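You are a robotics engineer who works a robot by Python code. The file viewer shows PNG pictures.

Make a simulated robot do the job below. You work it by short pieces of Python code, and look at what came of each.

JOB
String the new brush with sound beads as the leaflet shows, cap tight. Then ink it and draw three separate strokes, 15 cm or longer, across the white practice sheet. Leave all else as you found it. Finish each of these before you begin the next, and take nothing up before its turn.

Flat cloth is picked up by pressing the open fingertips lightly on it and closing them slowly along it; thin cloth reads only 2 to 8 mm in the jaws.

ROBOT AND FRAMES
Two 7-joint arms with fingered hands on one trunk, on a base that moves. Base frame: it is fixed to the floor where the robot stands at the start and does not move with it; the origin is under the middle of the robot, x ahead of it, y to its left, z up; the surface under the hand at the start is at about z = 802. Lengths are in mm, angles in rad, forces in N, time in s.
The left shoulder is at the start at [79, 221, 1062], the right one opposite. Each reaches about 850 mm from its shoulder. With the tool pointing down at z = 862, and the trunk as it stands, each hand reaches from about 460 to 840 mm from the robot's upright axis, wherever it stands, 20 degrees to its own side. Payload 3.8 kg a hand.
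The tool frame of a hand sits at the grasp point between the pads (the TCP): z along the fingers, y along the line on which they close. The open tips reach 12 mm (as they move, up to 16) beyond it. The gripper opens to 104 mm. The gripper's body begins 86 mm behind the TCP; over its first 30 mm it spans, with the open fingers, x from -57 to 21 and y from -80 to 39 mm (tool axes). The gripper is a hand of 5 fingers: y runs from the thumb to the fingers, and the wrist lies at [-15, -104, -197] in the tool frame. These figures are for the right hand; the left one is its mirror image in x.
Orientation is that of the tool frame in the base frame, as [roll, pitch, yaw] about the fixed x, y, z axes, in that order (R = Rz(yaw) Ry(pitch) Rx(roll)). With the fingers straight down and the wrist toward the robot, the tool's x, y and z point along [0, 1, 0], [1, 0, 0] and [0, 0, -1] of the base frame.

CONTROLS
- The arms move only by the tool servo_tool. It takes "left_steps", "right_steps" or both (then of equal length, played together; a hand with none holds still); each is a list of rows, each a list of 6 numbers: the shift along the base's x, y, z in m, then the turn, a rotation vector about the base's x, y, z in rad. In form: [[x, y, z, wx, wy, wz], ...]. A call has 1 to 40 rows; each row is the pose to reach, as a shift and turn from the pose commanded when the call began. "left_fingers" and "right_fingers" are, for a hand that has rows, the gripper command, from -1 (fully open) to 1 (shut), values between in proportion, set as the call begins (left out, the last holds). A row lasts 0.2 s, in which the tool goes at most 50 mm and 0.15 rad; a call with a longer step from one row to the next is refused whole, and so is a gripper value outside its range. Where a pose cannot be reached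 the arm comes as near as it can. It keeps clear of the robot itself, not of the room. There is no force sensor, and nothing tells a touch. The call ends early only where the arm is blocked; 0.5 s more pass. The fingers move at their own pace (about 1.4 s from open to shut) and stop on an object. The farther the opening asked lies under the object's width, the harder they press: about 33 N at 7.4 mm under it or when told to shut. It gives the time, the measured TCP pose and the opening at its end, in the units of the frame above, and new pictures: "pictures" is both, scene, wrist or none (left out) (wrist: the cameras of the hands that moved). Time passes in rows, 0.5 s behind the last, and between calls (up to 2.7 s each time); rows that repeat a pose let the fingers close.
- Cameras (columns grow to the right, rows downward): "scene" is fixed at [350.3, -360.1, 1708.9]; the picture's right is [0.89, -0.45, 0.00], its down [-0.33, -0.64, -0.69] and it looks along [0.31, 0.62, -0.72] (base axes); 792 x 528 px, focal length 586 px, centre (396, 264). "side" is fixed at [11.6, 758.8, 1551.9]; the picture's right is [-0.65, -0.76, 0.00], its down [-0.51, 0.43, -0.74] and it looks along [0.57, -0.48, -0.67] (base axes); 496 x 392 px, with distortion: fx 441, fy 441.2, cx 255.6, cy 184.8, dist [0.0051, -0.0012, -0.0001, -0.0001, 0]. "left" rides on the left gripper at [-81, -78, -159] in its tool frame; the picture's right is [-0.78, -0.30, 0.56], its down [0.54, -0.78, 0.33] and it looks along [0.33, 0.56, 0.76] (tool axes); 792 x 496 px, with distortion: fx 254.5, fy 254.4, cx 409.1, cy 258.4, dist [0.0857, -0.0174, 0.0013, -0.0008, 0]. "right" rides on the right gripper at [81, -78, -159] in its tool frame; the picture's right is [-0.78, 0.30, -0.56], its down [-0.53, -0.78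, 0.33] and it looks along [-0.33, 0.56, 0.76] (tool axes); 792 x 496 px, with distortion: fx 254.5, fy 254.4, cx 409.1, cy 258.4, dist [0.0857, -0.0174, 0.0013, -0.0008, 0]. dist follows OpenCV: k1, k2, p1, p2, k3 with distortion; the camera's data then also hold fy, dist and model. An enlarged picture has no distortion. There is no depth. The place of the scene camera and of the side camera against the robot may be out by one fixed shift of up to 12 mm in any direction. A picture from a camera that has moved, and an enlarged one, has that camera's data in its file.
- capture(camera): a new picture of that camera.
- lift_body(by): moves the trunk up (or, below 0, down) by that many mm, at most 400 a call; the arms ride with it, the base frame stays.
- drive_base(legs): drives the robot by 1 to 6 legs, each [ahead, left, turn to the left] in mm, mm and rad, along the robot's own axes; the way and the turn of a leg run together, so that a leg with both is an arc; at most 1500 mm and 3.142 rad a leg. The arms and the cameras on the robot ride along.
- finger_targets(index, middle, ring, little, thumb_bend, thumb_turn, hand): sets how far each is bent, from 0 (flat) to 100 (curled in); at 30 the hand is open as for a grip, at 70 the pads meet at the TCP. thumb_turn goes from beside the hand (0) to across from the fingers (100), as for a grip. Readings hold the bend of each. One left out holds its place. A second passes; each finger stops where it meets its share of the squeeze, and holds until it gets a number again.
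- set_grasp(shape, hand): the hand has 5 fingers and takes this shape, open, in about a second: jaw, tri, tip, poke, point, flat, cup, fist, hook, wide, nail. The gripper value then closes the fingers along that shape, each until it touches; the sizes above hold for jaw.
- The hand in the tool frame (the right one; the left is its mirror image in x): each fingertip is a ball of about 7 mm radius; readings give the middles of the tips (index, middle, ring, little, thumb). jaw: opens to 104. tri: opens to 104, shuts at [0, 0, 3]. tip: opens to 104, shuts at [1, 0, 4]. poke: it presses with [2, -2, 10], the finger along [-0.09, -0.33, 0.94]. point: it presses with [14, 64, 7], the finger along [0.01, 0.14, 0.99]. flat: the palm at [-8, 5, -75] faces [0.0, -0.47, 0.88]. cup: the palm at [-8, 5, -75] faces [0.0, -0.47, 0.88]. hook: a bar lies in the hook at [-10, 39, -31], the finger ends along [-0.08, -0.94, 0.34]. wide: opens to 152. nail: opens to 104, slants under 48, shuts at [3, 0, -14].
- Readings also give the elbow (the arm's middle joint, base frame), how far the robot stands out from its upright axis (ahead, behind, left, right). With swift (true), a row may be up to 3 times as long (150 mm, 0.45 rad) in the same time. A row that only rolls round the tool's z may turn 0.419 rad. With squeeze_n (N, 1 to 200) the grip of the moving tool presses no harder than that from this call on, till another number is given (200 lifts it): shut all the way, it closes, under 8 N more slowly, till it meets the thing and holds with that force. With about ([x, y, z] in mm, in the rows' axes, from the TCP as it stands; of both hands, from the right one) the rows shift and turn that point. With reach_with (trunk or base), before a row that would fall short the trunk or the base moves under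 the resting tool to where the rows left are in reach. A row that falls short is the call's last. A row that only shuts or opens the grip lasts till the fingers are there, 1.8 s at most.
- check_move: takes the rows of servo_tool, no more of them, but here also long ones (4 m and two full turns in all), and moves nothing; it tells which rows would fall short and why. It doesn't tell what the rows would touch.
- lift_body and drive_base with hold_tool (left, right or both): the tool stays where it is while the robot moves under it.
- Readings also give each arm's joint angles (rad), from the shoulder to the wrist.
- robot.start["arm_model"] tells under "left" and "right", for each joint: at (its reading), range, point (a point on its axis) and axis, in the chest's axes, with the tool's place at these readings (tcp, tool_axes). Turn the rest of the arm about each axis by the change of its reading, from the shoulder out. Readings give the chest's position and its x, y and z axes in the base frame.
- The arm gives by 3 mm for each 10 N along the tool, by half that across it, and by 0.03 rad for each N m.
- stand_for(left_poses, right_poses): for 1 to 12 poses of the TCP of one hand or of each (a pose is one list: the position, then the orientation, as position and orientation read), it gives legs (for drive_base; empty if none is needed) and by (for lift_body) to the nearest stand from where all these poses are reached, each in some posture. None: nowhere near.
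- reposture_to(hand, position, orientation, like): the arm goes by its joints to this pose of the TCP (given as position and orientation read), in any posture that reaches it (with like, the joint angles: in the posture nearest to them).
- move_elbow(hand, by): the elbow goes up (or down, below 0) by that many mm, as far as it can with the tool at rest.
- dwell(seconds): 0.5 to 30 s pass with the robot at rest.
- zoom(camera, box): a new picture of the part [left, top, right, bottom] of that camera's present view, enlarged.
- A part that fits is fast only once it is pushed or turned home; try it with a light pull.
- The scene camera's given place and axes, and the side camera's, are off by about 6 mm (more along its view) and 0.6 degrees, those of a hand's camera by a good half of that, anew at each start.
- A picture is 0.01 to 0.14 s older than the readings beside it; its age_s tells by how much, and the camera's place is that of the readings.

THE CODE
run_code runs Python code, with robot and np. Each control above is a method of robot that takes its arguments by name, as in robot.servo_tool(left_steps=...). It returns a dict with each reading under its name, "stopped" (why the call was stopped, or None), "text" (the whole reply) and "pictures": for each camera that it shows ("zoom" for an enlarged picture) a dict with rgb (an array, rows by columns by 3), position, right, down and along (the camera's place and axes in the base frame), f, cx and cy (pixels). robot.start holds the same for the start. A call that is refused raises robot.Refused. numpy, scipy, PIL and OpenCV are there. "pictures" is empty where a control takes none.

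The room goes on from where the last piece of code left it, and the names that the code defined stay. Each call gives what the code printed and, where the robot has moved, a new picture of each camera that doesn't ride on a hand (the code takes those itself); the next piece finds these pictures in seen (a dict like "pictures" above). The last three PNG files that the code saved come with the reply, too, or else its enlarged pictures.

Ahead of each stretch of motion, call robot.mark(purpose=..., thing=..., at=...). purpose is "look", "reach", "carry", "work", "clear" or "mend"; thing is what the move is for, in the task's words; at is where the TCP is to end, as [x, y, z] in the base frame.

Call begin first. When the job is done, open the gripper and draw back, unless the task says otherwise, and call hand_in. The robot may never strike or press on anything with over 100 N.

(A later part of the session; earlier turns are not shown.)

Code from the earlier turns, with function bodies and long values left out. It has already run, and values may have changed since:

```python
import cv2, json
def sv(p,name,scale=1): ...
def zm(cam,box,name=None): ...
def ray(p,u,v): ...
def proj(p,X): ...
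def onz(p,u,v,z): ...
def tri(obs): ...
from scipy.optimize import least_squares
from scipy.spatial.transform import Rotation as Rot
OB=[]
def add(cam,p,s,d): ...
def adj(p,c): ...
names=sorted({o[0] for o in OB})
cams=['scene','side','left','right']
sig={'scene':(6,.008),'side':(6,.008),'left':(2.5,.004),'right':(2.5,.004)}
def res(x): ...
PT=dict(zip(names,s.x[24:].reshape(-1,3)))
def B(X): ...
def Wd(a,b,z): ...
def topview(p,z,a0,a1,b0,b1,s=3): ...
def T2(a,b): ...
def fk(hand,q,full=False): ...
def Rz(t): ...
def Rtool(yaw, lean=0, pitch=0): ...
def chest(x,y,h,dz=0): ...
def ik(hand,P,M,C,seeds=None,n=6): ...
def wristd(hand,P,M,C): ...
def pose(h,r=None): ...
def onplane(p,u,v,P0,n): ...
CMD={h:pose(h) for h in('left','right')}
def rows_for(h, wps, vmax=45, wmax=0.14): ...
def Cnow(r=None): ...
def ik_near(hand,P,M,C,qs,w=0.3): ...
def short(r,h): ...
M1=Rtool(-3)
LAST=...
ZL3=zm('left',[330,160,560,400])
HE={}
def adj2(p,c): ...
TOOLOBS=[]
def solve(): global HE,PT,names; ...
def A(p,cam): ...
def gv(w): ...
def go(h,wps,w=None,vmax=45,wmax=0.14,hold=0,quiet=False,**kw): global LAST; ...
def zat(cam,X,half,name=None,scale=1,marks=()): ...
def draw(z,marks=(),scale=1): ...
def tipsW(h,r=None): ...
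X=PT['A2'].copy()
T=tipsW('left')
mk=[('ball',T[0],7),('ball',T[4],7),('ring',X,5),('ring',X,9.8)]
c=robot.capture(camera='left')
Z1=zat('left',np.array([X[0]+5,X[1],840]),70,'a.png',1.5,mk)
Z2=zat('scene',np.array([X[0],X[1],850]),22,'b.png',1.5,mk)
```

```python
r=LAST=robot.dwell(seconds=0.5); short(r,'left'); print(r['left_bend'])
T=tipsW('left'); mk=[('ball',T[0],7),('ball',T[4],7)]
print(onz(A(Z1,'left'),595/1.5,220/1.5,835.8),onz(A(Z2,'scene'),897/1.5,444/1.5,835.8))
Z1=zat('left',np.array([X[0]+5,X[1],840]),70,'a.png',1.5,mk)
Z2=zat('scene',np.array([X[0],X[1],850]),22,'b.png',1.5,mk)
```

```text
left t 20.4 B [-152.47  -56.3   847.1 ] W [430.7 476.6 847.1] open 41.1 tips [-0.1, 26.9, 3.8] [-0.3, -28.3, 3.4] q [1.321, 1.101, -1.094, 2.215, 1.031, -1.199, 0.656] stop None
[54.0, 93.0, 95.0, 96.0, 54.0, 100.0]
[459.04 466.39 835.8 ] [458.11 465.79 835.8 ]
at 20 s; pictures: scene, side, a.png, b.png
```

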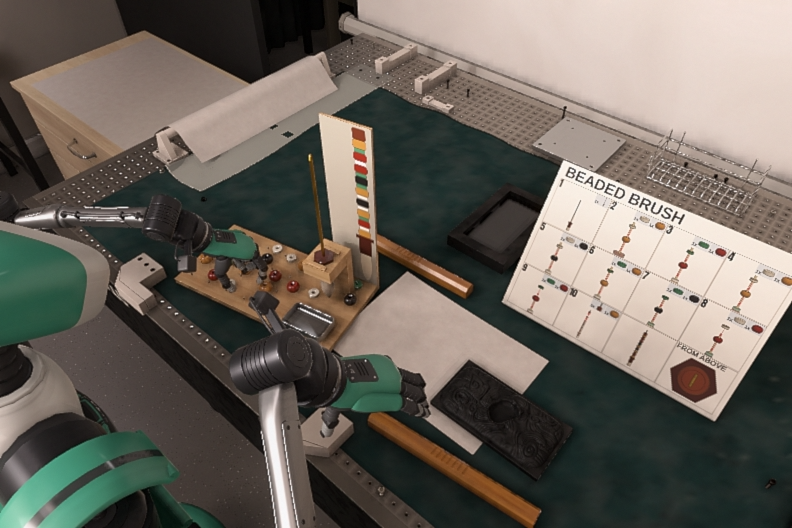

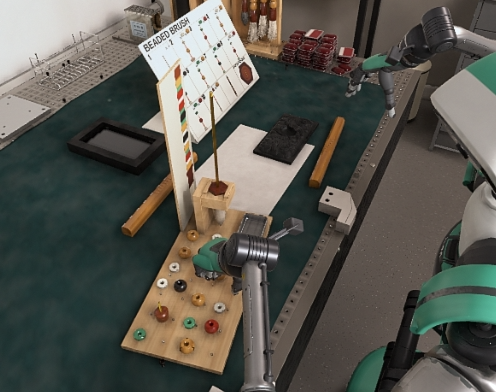

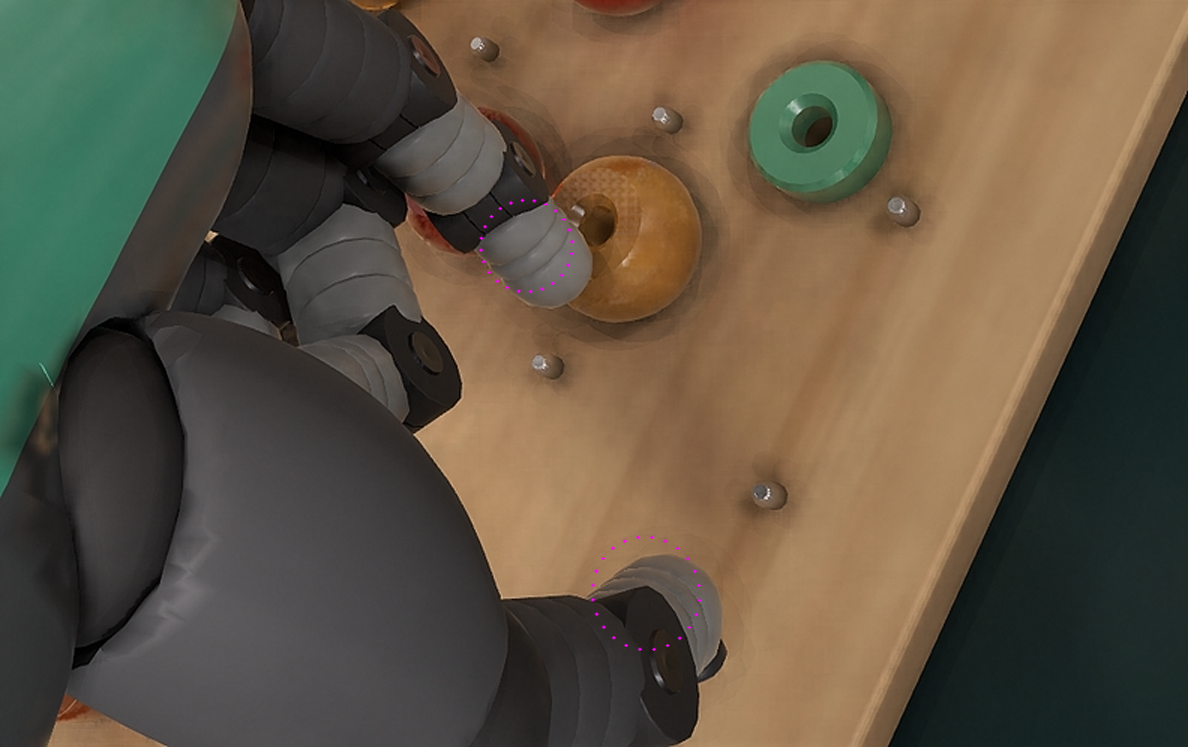

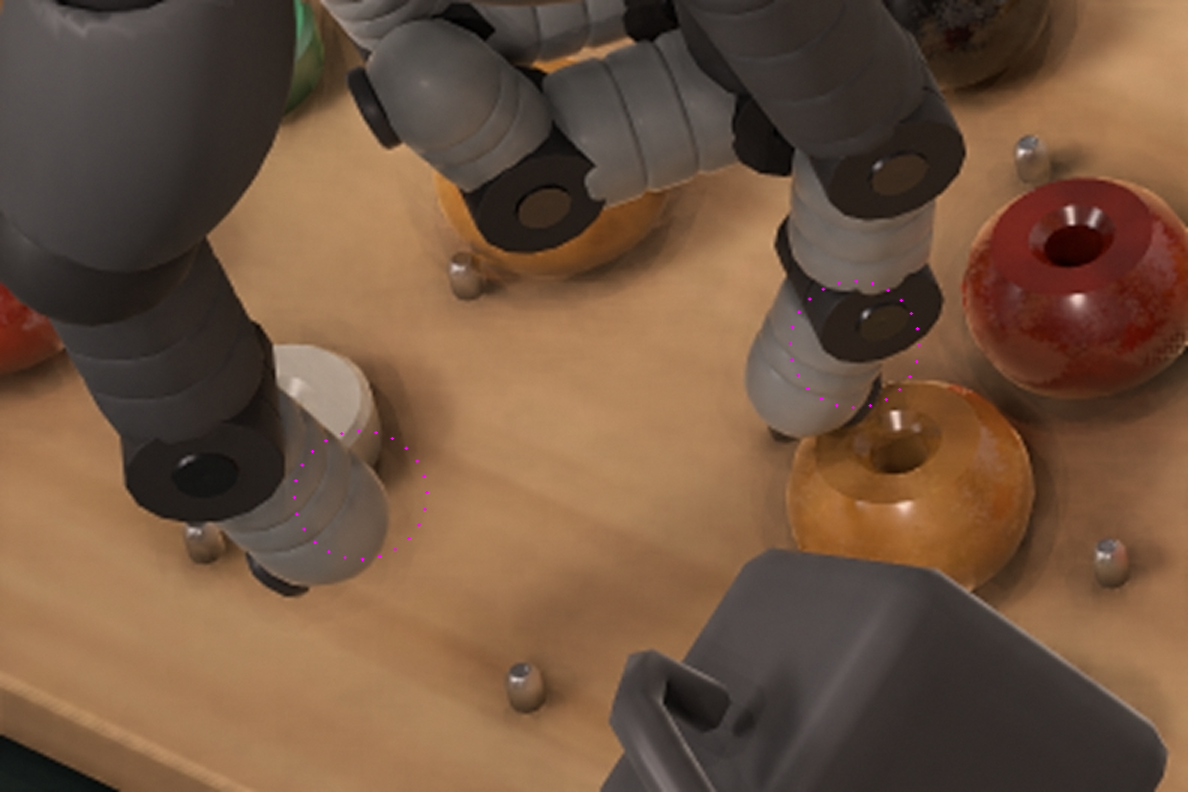

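```python
P,M=pose('left')
for n,a_,b_ in [('idx',(548,262),(808,375)),('thumb',(667,610),(325,517))]:
    Xx,e=tri([(A(Z1,'left'),a_[0]/1.5,a_[1]/1.5),(A(Z2,'scene'),b_[0]/1.5,b_[1]/1.5)]); print(n,M.T@(Xx-P),e)
    print('  plane',M.T@(onplane(A(Z1,'left'),a_[0]/1.5,a_[1]/1.5,P,M[:,0])-P),M.T@(onplane(A(Z2,'scene'),b_[0]/1.5,b_[1]/1.5,P,M[:,0])-P))
Xx,e=tri([(A(Z1,'left'),594/1.5,221/1.5),(A(Z2,'scene'),897/1.5,444/1.5)]); print(Xx,e,B(Xx))
print(onz(A(Z1,'left'),809/1.5,123/1.5,826.4),PT['G3'])
for n,uv,x in [('thumb IP',(205,475),-8),('idx DIP',(884,322),-7),('idx PIP',(900,172),-8),('mid DIP',(545,207),1)]:
    print(n,M.T@(onplane(A(Z2,'scene'),uv[0]/1.5,uv[1]/1.5,P+M[:,0]*x,M[:,0])-P))
```

```text
idx [-3.79 21.05  2.04] [0.33, 0.33]
  plane [-0.   25.66  9.2 ] [-0.   21.19  6.39]
thumb [ -3.56 -32.37   1.37] [0.33, 0.33]
  plane [  0.   -30.18   8.18] [  0.   -32.57   5.36]
[458.32 465.97 836.04] [0.37, 0.37] [-128.05  -39.57  836.04]
[456.71 431.28 826.4 ] [455.9  429.86 826.35]
thumb IP [ -8.   -43.25 -14.6 ]
idx DIP [-7.   29.95 -5.37]
idx PIP [ -8.    35.31 -28.01]
mid DIP [  1.    -1.21 -29.57]
at 20 s; pictures: none, as the robot has not moved
```

```python
P,M=pose('left')
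Ti=P+M@np.array([-0.4,24.5,3.3]); Tt=P+M@np.array([-0.3,-28.9,3.0])
TOOLOBS+= [('left',Z1,548/1.5,262/1.5,Ti),('scene',Z2,808/1.5,375/1.5,Ti),('left',Z1,667/1.5,610/1.5,Tt),('scene',Z2,325/1.5,517/1.5,Tt)]
add('left',Z1,1.5,dict(A2n=(594,221),G3=(809,123))); add('scene',Z2,1.5,dict(A2n=(897,444),R2=(1076,238)))
solve()
for n in ['A2n','W1','G4','tip','rod0','bNL','shFL','hNL','cardLt']: print(n,PT[n],B(PT[n]))
for n,a_,b_ in [('idx',(548,262),(808,375)),('thumb',(667,610),(325,517))]:
    Xx,e=tri([(A(Z1,'left'),a_[0]/1.5,a_[1]/1.5),(A(Z2,'scene'),b_[0]/1.5,b_[1]/1.5)]); print(n,M.T@(Xx-P),e)
```

```text
scene [-3.03 -0.57  8.42] [ 0.35 -0.57 -0.02]
side [ -3.39   2.28 -11.99] [-0.23  0.51  0.22]
left [-2.85 -3.58  0.68] [ 0.    0.16 -0.04]
right [-3.17 -1.6   2.11] [-0.38  0.1  -0.08]
tops [825.45 834.77] rms 0.37 worst [('G3:left', np.float64(1.2)), ('G3:left', np.float64(0.96)), ('postNL:left', np.float64(0.88)), ('postNL:left', np.float64(0.85)), ('A2:left', np.float64(0.73))]
A2n [461.96 468.88 834.89] [-128.39  -34.92  834.89]
W1 [401.97 514.   825.43] [-199.56  -58.77  825.43]
G4 [631.93 395.82 825.43] [ 28.14  63.7  825.43]
tip [ 566.18  385.9  1166.19] [  -0.96    3.91 1166.19]
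rod0 [566.1  386.1  944.43] [ -1.16   3.95 944.43]
bNL [303.2  585.24 817.42] [-314.24  -99.76  817.42]
shFL [748.3  395.16 804.22] [ 94.64 159.2  804.22]
hNL [527.23 394.34 936.01] [-29.98 -23.4  936.01]
cardLt [ 611.16  458.73 1186.2 ] [ -35.45   82.24 1186.2 ]
idx [-0.67 24.53  3.25] [0.18, 0.18]
thumb [ -0.39 -29.09   2.69] [0.12, 0.12]
at 20 s; pictures: none, as the robot has not moved
```

```python
ROD=np.array([566.1,386.0,0]); PT['A2']=PT['A2n'].copy()
OB[:]=[(('A2old',)+o[1:] if o[0]=='A2' else o) for o in OB]
PINS=np.array([[-288.3+45.6*i,-78.2+45.8*j] for i in range(5) for j in range(4)])
print([ (n,B(PT[n]).round(1).tolist()) for n in ['A2','R2','G3','W4','A4','K2','G4','W1','G1']])
POS={n:PT[n].copy() for n in ['A1','A2','A3','A4','Ac','G1','G2','G3','G4','K1','K2','R1','R2','R3','W1','W2','W3','W4','cap']}
def rad(n): return 11. if n[0] in 'GW' else 13.2
def clear(n,yaw,w=None):
    c=POS[n][:2]; d=np.array([np.cos(np.radians(yaw)),np.sin(np.radians(yaw))]); out=99
    obs=[(Wd(a,b,0)[:2],1.7) for a,b in PINS]+[(POS[m][:2],rad(m)) for m in POS if m!=n]
    for s in np.r_[np.linspace(rad(n)+7,rad(n)+14,4),-np.linspace(rad(n)+7,rad(n)+16,4)]:
        for p,r_ in obs: out=min(out,np.linalg.norm(c+s*d-p)-r_-7.5)
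    return out
for n in POS: print(n,[(y,int(round(clear(n,y)))) for y in range(-30,75,10)])
```

```text
[('A2', [-127.3, -38.8, 834.9]), ('R2', [-129.4, -4.6, 834.8]), ('G3', [-99.0, -61.1, 825.5]), ('W4', [-35.2, -2.5, 825.5]), ('A4', [-45.3, 49.2, 834.8]), ('K2', [39.5, 14.8, 834.8]), ('G4', [29.2, 59.8, 825.4]), ('W1', [-198.5, -62.7, 825.4]), ('G1', [-287.9, 59.3, 825.5])]
A1 [(-30, 7), (-20, 5), (-10, 3), (0, 0), (10, -2), (20, -3), (30, -3), (40, -4), (50, -2), (60, 3), (70, 5)]
A2 [(-30, -6), (-20, -2), (-10, 2), (0, 0), (10, -4), (20, -9), (30, -12), (40, -14), (50, -11), (60, -7), (70, -7)]
A3 [(-30, 5), (-20, 10), (-10, 8), (0, 3), (10, -1), (20, -1), (30, 2), (40, 4), (50, 1), (60, -1), (70, -4)]
A4 [(-30, 5), (-20, 9), (-10, 14), (0, 19), (10, 15), (20, 11), (30, 7), (40, 5), (50, 5), (60, 7), (70, 10)]
Ac [(-30, 3), (-20, 5), (-10, 9), (0, 10), (10, 10), (20, 10), (30, 7), (40, 7), (50, 9), (60, 11), (70, 10)]
G1 [(-30, 8), (-20, 8), (-10, 8), (0, 9), (10, 9), (20, 9), (30, 9), (40, 9), (50, 9), (60, 9), (70, 9)]
G2 [(-30, 1), (-20, 3), (-10, 4), (0, 2), (10, 0), (20, -3), (30, -4), (40, -5), (50, -3), (60, -2), (70, 1)]
G3 [(-30, 4), (-20, 1), (-10, -2), (0, -5), (10, -8), (20, -7), (30, -4), (40, -3), (50, -5), (60, -3), (70, -7)]
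G4 [(-30, 25), (-20, 22), (-10, 18), (0, 14), (10, 9), (20, 5), (30, 1), (40, -1), (50, -1), (60, 0), (70, 3)]
K1 [(-30, -7), (-20, -6), (-10, -2), (0, 0), (10, -1), (20, -4), (30, -7), (40, -7), (50, -5), (60, -1), (70, 2)]
K2 [(-30, 28), (-20, 24), (-10, 20), (0, 16), (10, 11), (20, 7), (30, 3), (40, 1), (50, 1), (60, 2), (70, 5)]
R1 [(-30, 4), (-20, 7), (-10, 4), (0, 1), (10, -2), (20, -4), (30, -5), (40, -6), (50, -2), (60, 1), (70, 4)]
R2 [(-30, -3), (-20, -7), (-10, -5), (0, -2), (10, -5), (20, -10), (30, -14), (40, -15), (50, -12), (60, -8), (70, -3)]
R3 [(-30, -1), (-20, -5), (-10, -4), (0, 1), (10, 6), (20, 6), (30, 8), (40, 12), (50, 10), (60, 5), (70, 1)]
W1 [(-30, 2), (-20, 6), (-10, 5), (0, 2), (10, 0), (20, -3), (30, -6), (40, -7), (50, -5), (60, -3), (70, 0)]
W2 [(-30, -5), (-20, -1), (-10, 3), (0, 2), (10, -2), (20, -6), (30, -9), (40, -9), (50, -7), (60, -4), (70, 1)]
W3 [(-30, 0), (-20, 3), (-10, 4), (0, 7), (10, 10), (20, 11), (30, 14), (40, 13), (50, 11), (60, 8), (70, 5)]
W4 [(-30, 0), (-20, 3), (-10, 7), (0, 11), (10, 15), (20, 11), (30, 9), (40, 7), (50, 7), (60, 9), (70, 11)]
cap [(-30, 13), (-20, 10), (-10, 6), (0, 3), (10, -1), (20, -4), (30, -8), (40, -8), (50, -4), (60, 0), (70, 4)]
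at 20 s; pictures: none, as the robot has not moved
```

```python
M1=Rtool(-8); X=POS['A2']
PC=np.array([0,-2.0,0])
Pg=np.array([X[0],X[1],829.5])-M1@PC
robot.mark(purpose='reach',thing='first amber bead',at=[float(x) for x in Pg])
go('left',[(Pg+[0,0,21],M1,20),(Pg,M1,8)])
T=tipsW('left'); mk=[('ring',X,5),('ring',X,9.8)]
Z1=zat('left',X,50,'a.png',1.5,mk)
Z2=zat('scene',X,22,'b.png',1.5,mk)
```

```text
left t 21.7 B [-125.12  -37.73  829.7 ] W [464.1 467.7 829.7] open 41.1 tips [-0.1, 26.9, 3.8] [-0.3, -28.3, 3.4] q [1.316, 0.986, -1.115, 2.072, 1.037, -1.154, 0.525] stop None
at 22 s; pictures: scene, side, a.png, b.png
```

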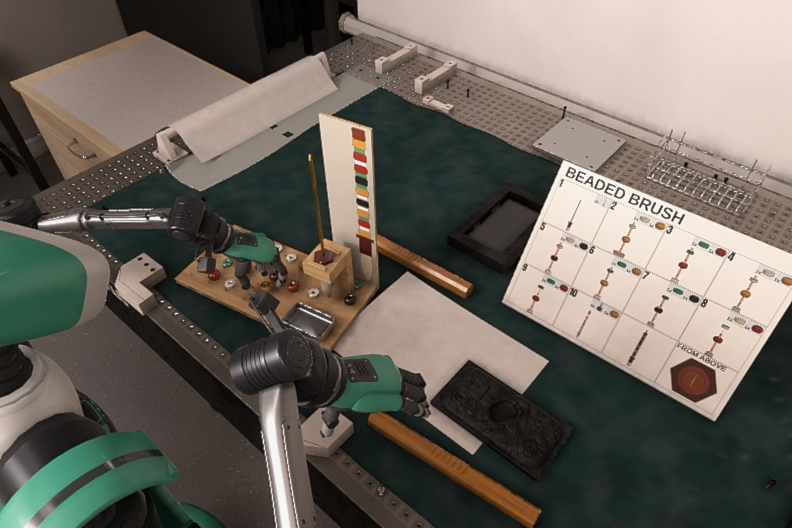

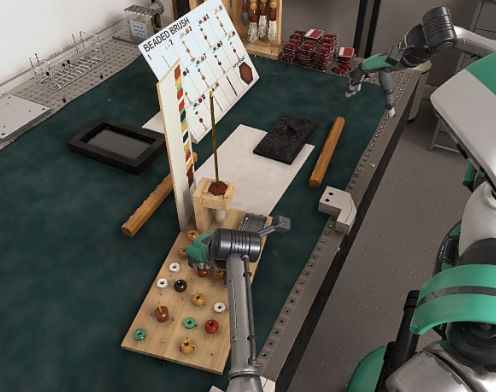

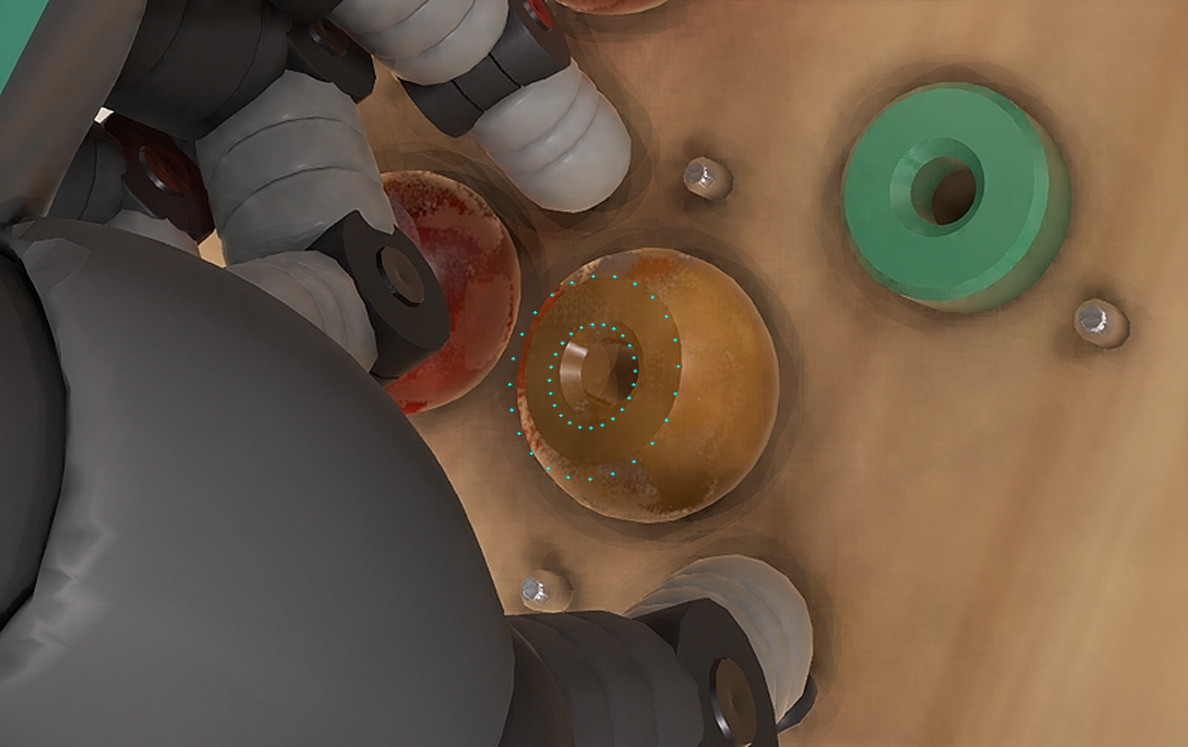

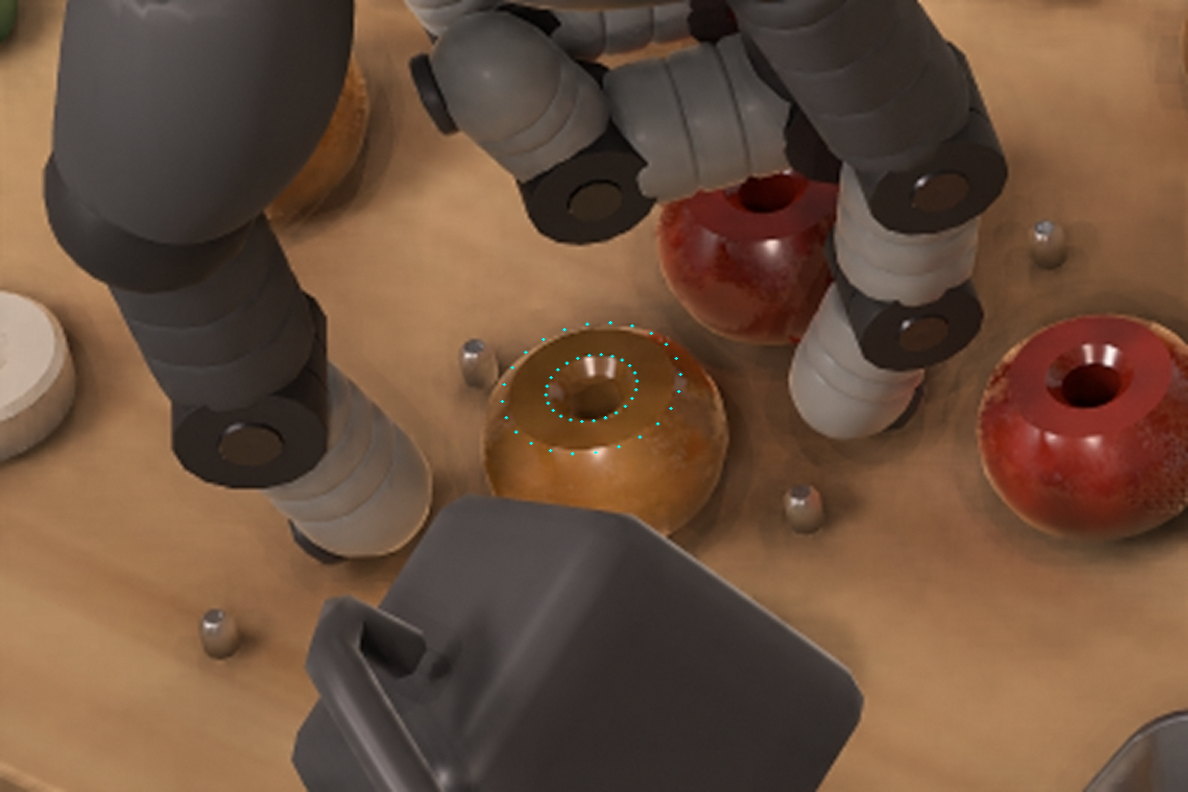

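```python
go('left',[(Pg,M1)],w=0,squeeze_n=8)
Z1=zat('left',X,50,'a.png',1.5,mk)
Z2=zat('scene',X,22,'b.png',1.5,mk)
```

```text
left t 23.0 B [-125.21  -37.67  829.9 ] W [464.1 467.8 829.9] open 25.5 tips [0.4, 18.7, 4.1] [0.2, -18.3, 1.7] q [1.316, 0.986, -1.115, 2.072, 1.037, -1.154, 0.527] stop None
at 23 s; pictures: scene, side, a.png, b.png
```

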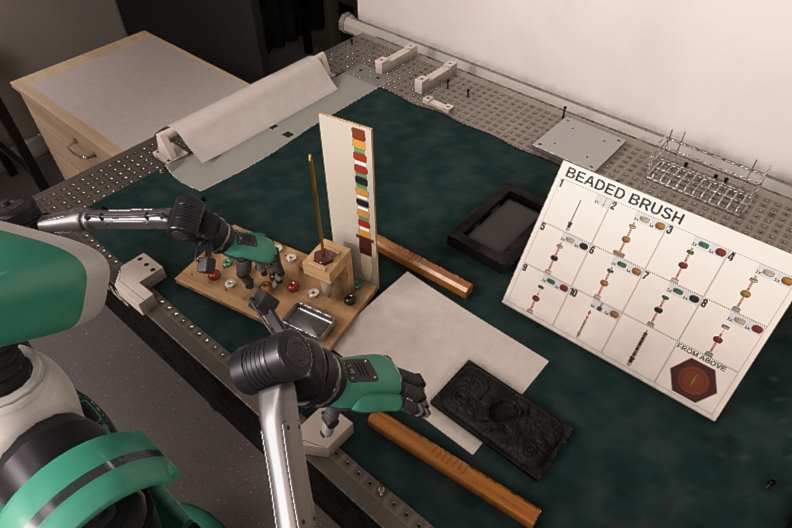

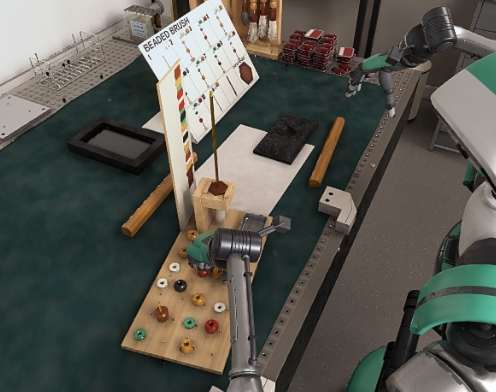

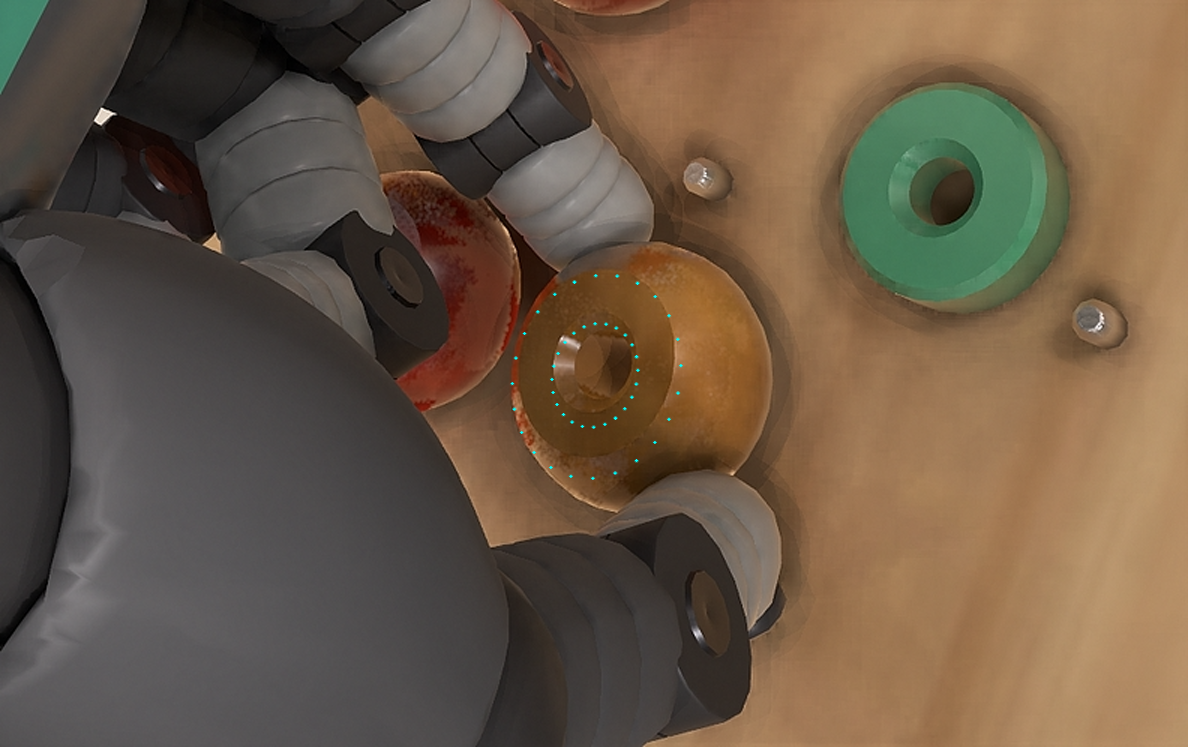

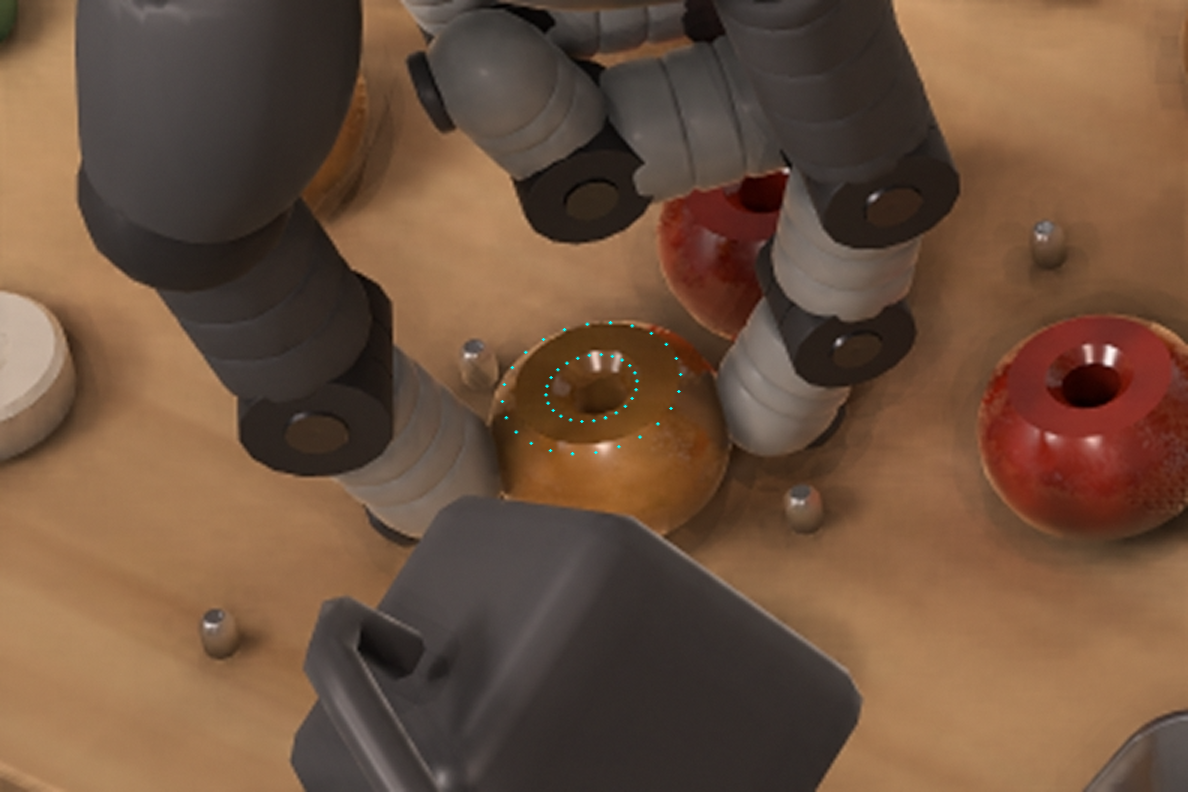

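```python
from scipy.spatial.transform import Slerp
def flow(P0,M0,pts,M1,rad=40,vmax=46,v0=12,v1=10,acc=16,rot=(0.1,0.9),wmax=0.14):
    # polyline with rounded corners, eased speed; returns waypoints, one a row
    pts=[np.array(P0,float)]+[np.array(p,float) for p in pts]; D=[pts[0]]
    for i in range(1,len(pts)-1):
        a,b,c=pts[i-1:i+2]; r_=rad[i-1] if isinstance(rad,(list,tuple)) else rad
        la,lc=np.linalg.norm(a-b),np.linalg.norm(c-b)
        p=b+(a-b)*min(r_/la,0.5 if i>1 else 0.95); q=b+(c-b)*min(r_/lc,0.5 if i<len(pts)-2 else 0.95)
        for t in np.linspace(0,1,15): D.append((1-t)**2*p+2*t*(1-t)*b+t*t*q)
    D.append(pts[-1]); D=np.array(D); S=np.r_[0,np.cumsum(np.linalg.norm(np.diff(D,axis=0),axis=1)+1e-9)]; L=S[-1]
    ang=np.linalg.norm(Rot.from_matrix(M1@M0.T).as_rotvec())
    if ang>1e-3: vmax=min(vmax,wmax*L*(rot[1]-rot[0])/ang)
    n=1
    while True:
        st_=np.array([min(vmax,v0+acc*i,v1+acc*(n-1-i)) for i in range(n)],float)
        if st_.sum()>=L: break
        n+=1
    ss=np.cumsum(st_)*L/st_.sum(); rv=Rot.from_matrix(M1@M0.T).as_rotvec(); out=[]
    for s_ in ss:
        f=np.clip((s_/L-rot[0])/(rot[1]-rot[0]),0,1)
        out.append((np.array([np.interp(s_,S,D[:,k]) for k in range(3)]),Rot.from_rotvec(rv*f).as_matrix()@M0,50))
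    out[-1]=(pts[-1],M1,50)
    return out
MR=Rtool(15)
TIP=np.array([566.1,386.0,1166.2])
Ph=TIP+[0,0,20]-MR@np.array([0,-1.3,0])
robot.mark(purpose='carry',thing='first amber bead onto the rod',at=[float(x) for x in Ph])
P0,M0=CMD['left']
w=flow(P0,M0,[P0+[0,0,70],Wd(-70,-20,1200),Ph],MR,rad=[50,30])
print(len(w),robot.check_move(left_steps=rows_for('left',w))['text'][:200])
go('left',w)
mk=[('ring',TIP,3)]
Z1=zat('left',TIP+[0,0,12],42,'a.png',1.5,mk)
Z2=zat('scene',TIP+[0,0,12],30,'b.png',1.5,mk)
Z3=zat('side',TIP+[0,0,12],30,'c.png',2,mk)
```

```text
13 every row is in reach
left fingertips at the last pose, as now bent (base frame): [[585.0, 391.0, 1182.0], [562.0, 394.0, 1235.0], [554.0, 409.0, 1243.0], [550.0, 420.0, 1249.0], [549.0, 381.0, 1184.0
left t 26.1 B [   0.79    2.73 1187.1 ] W [ 568.8  386.9 1187.1] open 23.1 tips [-1.3, 18.8, 4.4] [-0.2, -19.3, 3.0] q [2.236, 0.215, -1.154, 1.133, 1.262, -1.747, 0.738] stop None
at 26 s; pictures: scene, side, a.png, b.png, c.png
```

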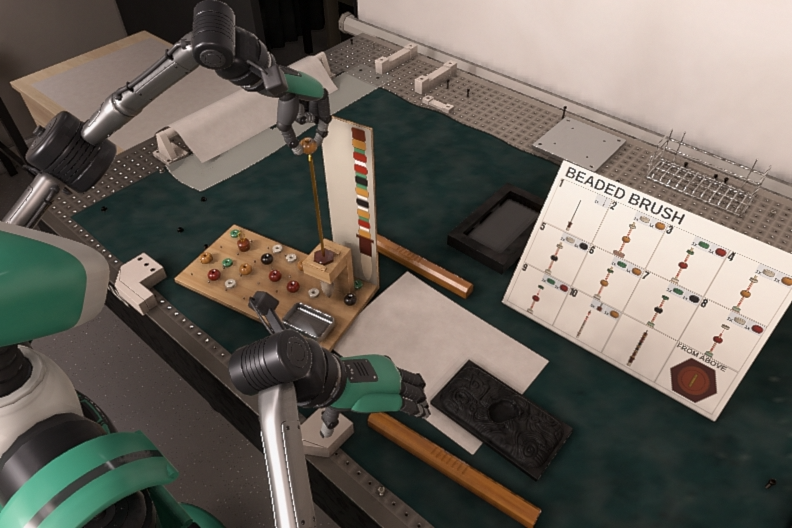

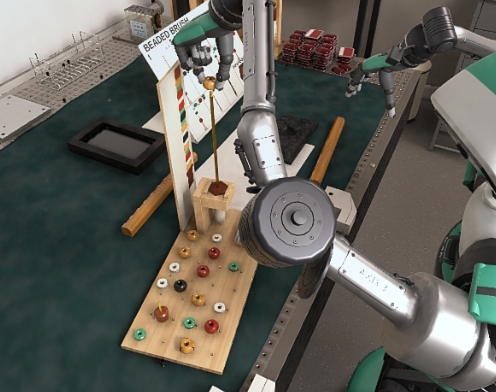

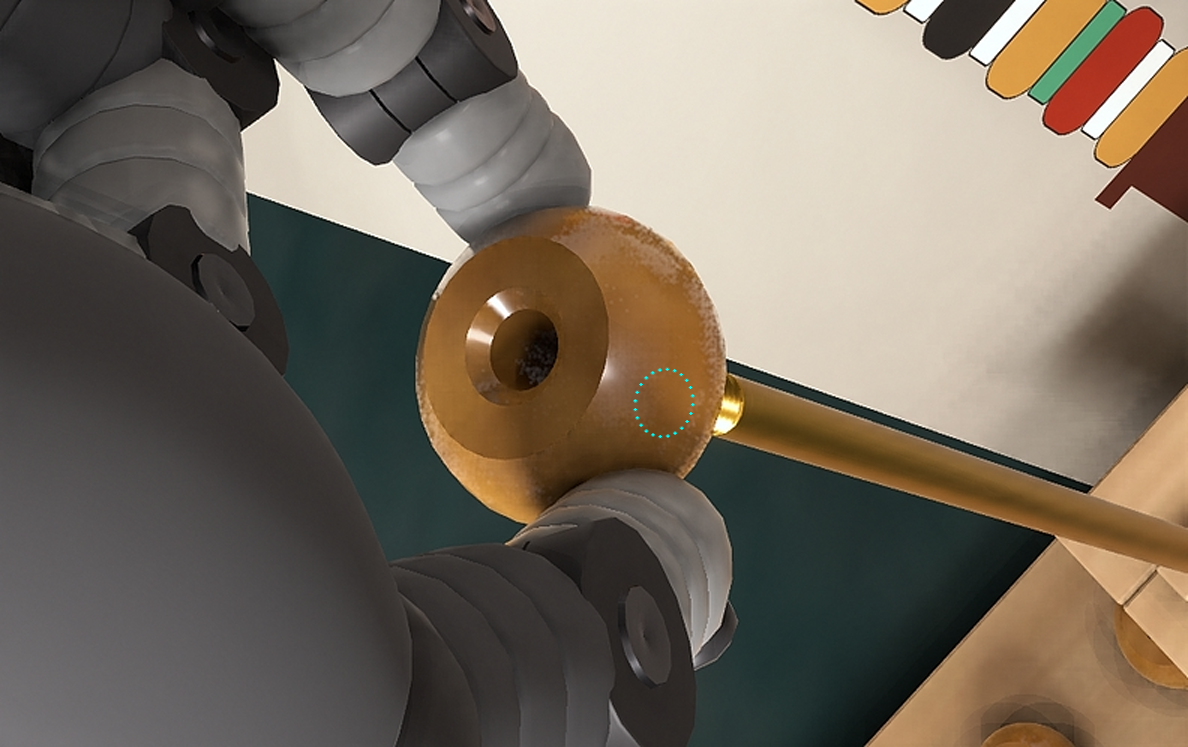

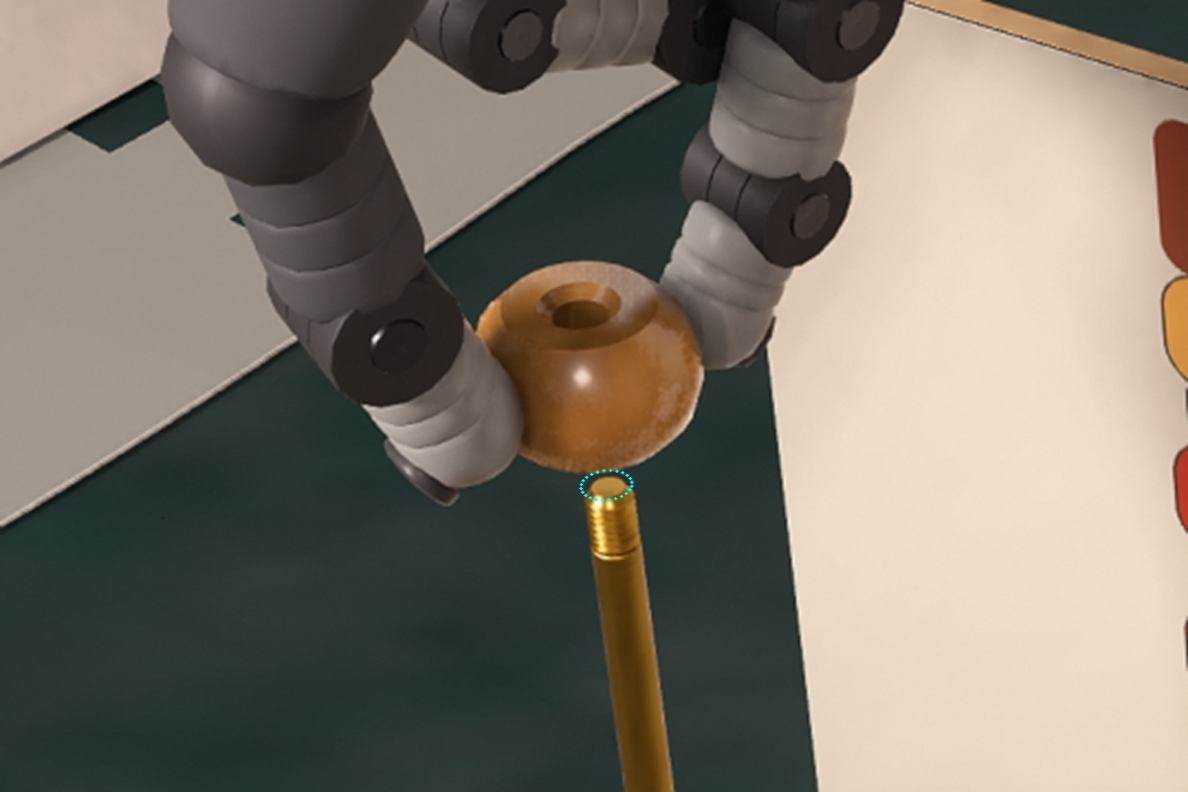

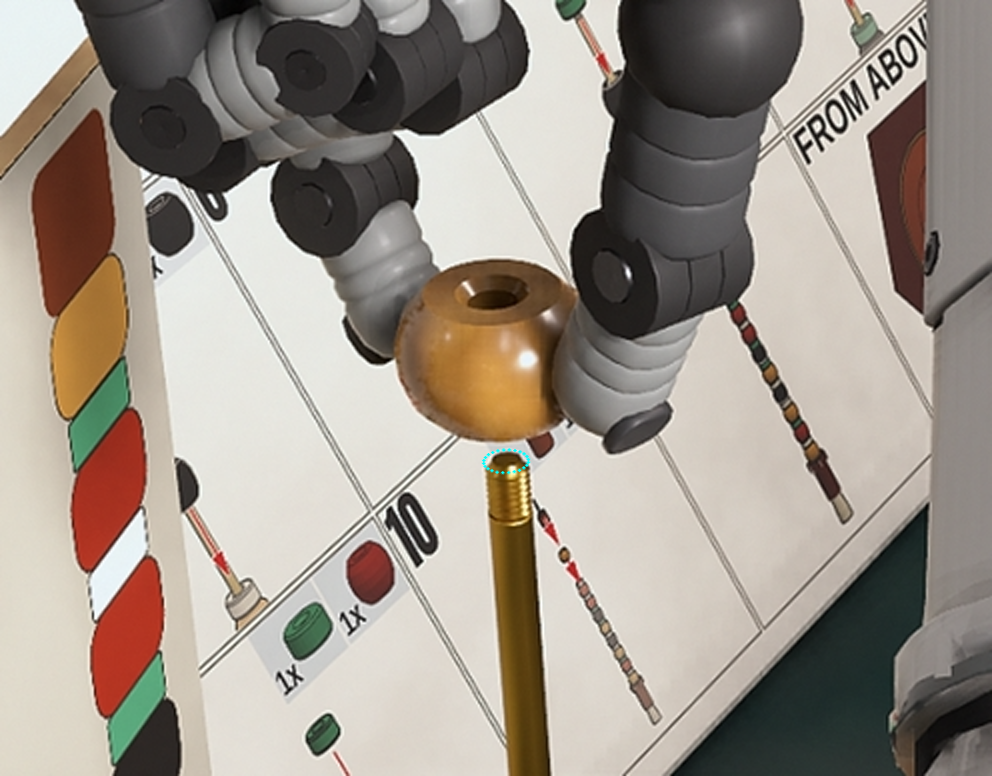

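```python
tp,e=tri([(A(Z2,'scene'),608/1.5,487/1.5),(A(Z3,'side'),506/2,459/2)]); print('tip',tp,e)
ho,e=tri([(A(Z2,'scene'),580/1.5,304/1.5),(A(Z3,'side'),492/2,292/2)]); print('hole',ho,e)
ce,e=tri([(A(Z2,'scene'),589/1.5,366/1.5),(A(Z3,'side'),492/2,351/2)]); print('centre',ce,e)
P,M=pose('left'); print('tool',M.T@(ho-P),'leftcam',M.T@(onz(A(Z1,'left'),512/1.5,347/1.5,ho[2])-P), Rot.from_matrix(M@MR.T).as_rotvec(), P-CMD['left'][0])
def bead_marks(top,n='A',ax=np.array([0,0,1.])):
    u=np.cross(ax,[1,0,0.]); u/=np.linalg.norm(u); v=np.cross(ax,u)
    def ring(c,r_,k=28): return ('pts',[c+r_*(np.cos(t)*u+np.sin(t)*v) for t in np.linspace(0,2*np.pi,k,endpoint=False)])
    if n[0] in 'GW': return [ring(top,5),ring(top,10),ring(top-7*ax,11)]
    return [ring(top,5),ring(top,9.3),ring(top-8.6*ax,13.1)]
mk=bead_marks(ho)
ims=[draw(Z1,mk,1.2)[100:500,250:700],draw(Z2,mk,2)[300:700,560:1010],draw(Z3,mk,2.4)[230:630,370:820]]
sv(np.hstack(ims),'a.png')
```

```text
tip [ 566.27  385.75 1166.24] [0.16, 0.16]
hole [ 565.98  386.31 1191.39] [0.04, 0.04]
centre [ 566.25  386.7  1182.68] [0.19, 0.19]
tool [ 0.16 -2.89 -4.27] leftcam [-0.63 -2.22 -4.28] [-0.  0.  0.] [1.44 0.56 0.9 ]
at 26 s; pictures: a.png
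```

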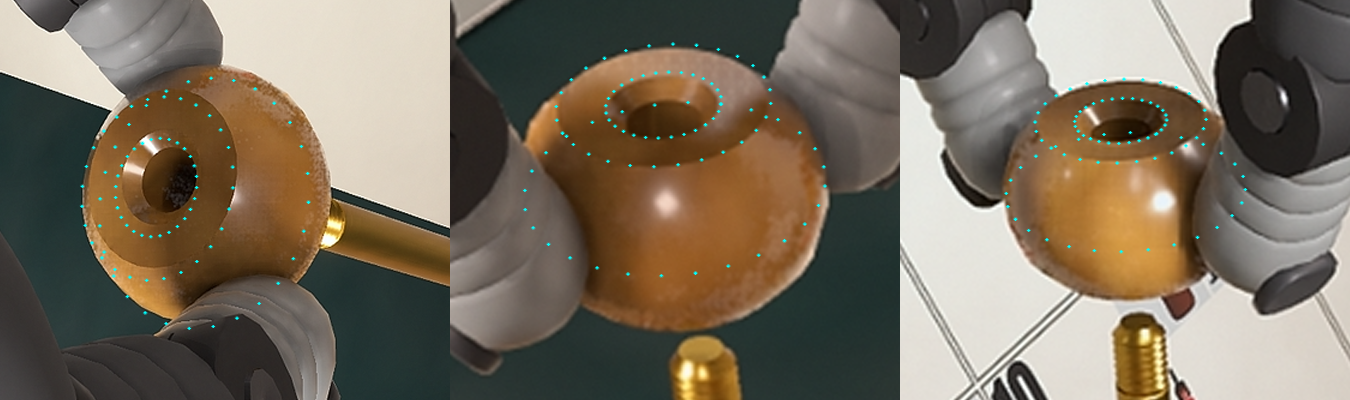

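```python
P0=CMD['left'][0]
go('left',[(P0+[0.5,-0.6,-5],MR,5),(P0+[0.5,-0.6,-15],MR,3.5)])
def look_rod(h='left',mk=(),name='a.png',dz=8):
    global Z1,Z2,Z3
    Z1=zat(h,TIP+[0,0,dz],42); Z2=zat('scene',TIP+[0,0,dz],30); Z3=zat('side',TIP+[0,0,dz],30)
    show3(mk,name)
def crop(z,mk,scale,X,w=450,h=450):
    im=draw(z,mk,scale); u,v=proj(A(z,z['cam']),X)*scale
    x0=int(np.clip(u-w/2,0,im.shape[1]-w)); y0=int(np.clip(v-h/2,0,im.shape[0]-h)); z['off']=(x0,y0,scale)
    return im[y0:y0+h,x0:x0+w]
def show3(mk=(),name='a.png',X=None):
    X=TIP+[0,0,10] if X is None else X
    sv(np.hstack([crop(Z1,mk,1.2,X),crop(Z2,mk,1.8,X),crop(Z3,mk,2.2,X)]),name)
look_rod()
```

```text
left t 27.5 B [   1.02    1.48 1170.7 ] W [ 567.9  386.  1170.7] open 23.1 tips [-1.3, 18.8, 4.4] [-0.2, -19.3, 3.0] q [2.199, 0.244, -1.155, 1.204, 1.251, -1.74, 0.773] stop None
at 28 s; pictures: scene, side, a.png
```

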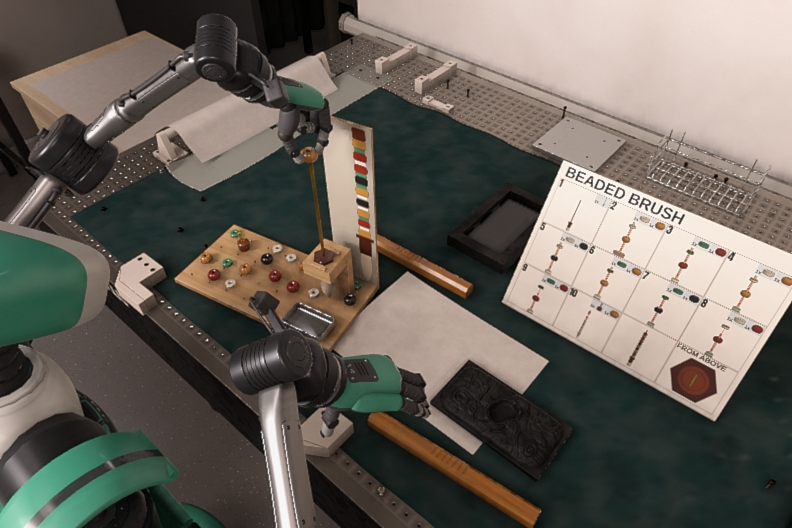

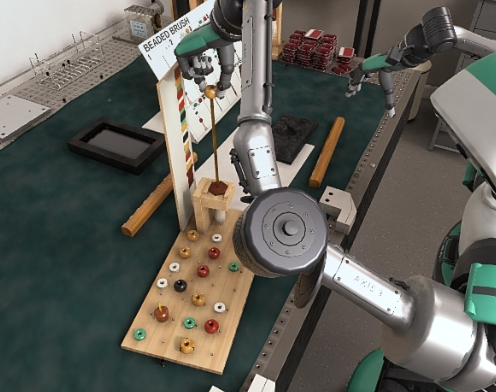

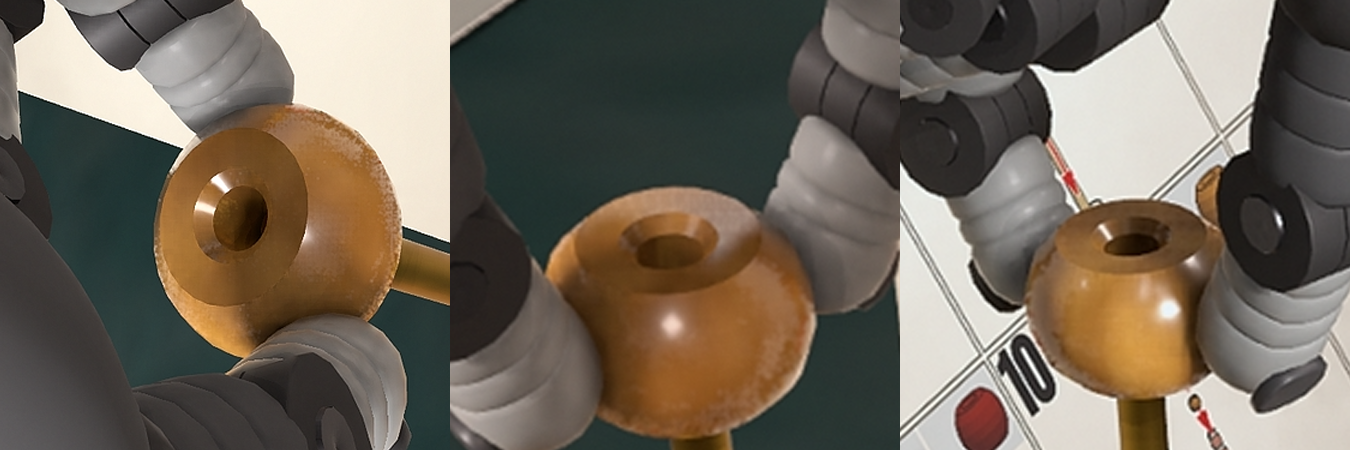

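```python
P0=CMD['left'][0]
go('left',[(P0+[0.4,0,-11],MR,5.5)])
look_rod(name='a.png')
robot.mark(purpose='clear',thing='first amber bead',at=[float(x) for x in CMD['left'][0]])
go('left',[(CMD['left'][0],MR)],w=37)
Z2=zm('scene',[280,130,380,290],'b.png')
```

```text
left t 28.6 B [   2.61    2.21 1158.4 ] W [ 569.4  385.1 1158.4] open 23.1 tips [-1.3, 18.8, 4.4] [-0.2, -19.3, 3.0] q [2.175, 0.258, -1.159, 1.244, 1.243, -1.731, 0.794] stop None
left t 30.1 B [   2.78    2.46 1158.  ] W [ 569.7  385.1 1158. ] open 37.3 tips [-0.4, 25.0, 4.1] [0.6, -26.2, 3.7] q [2.173, 0.258, -1.159, 1.243, 1.243, -1.73, 0.794] stop None
at 30 s; pictures: scene, side, a.png, b.png
```

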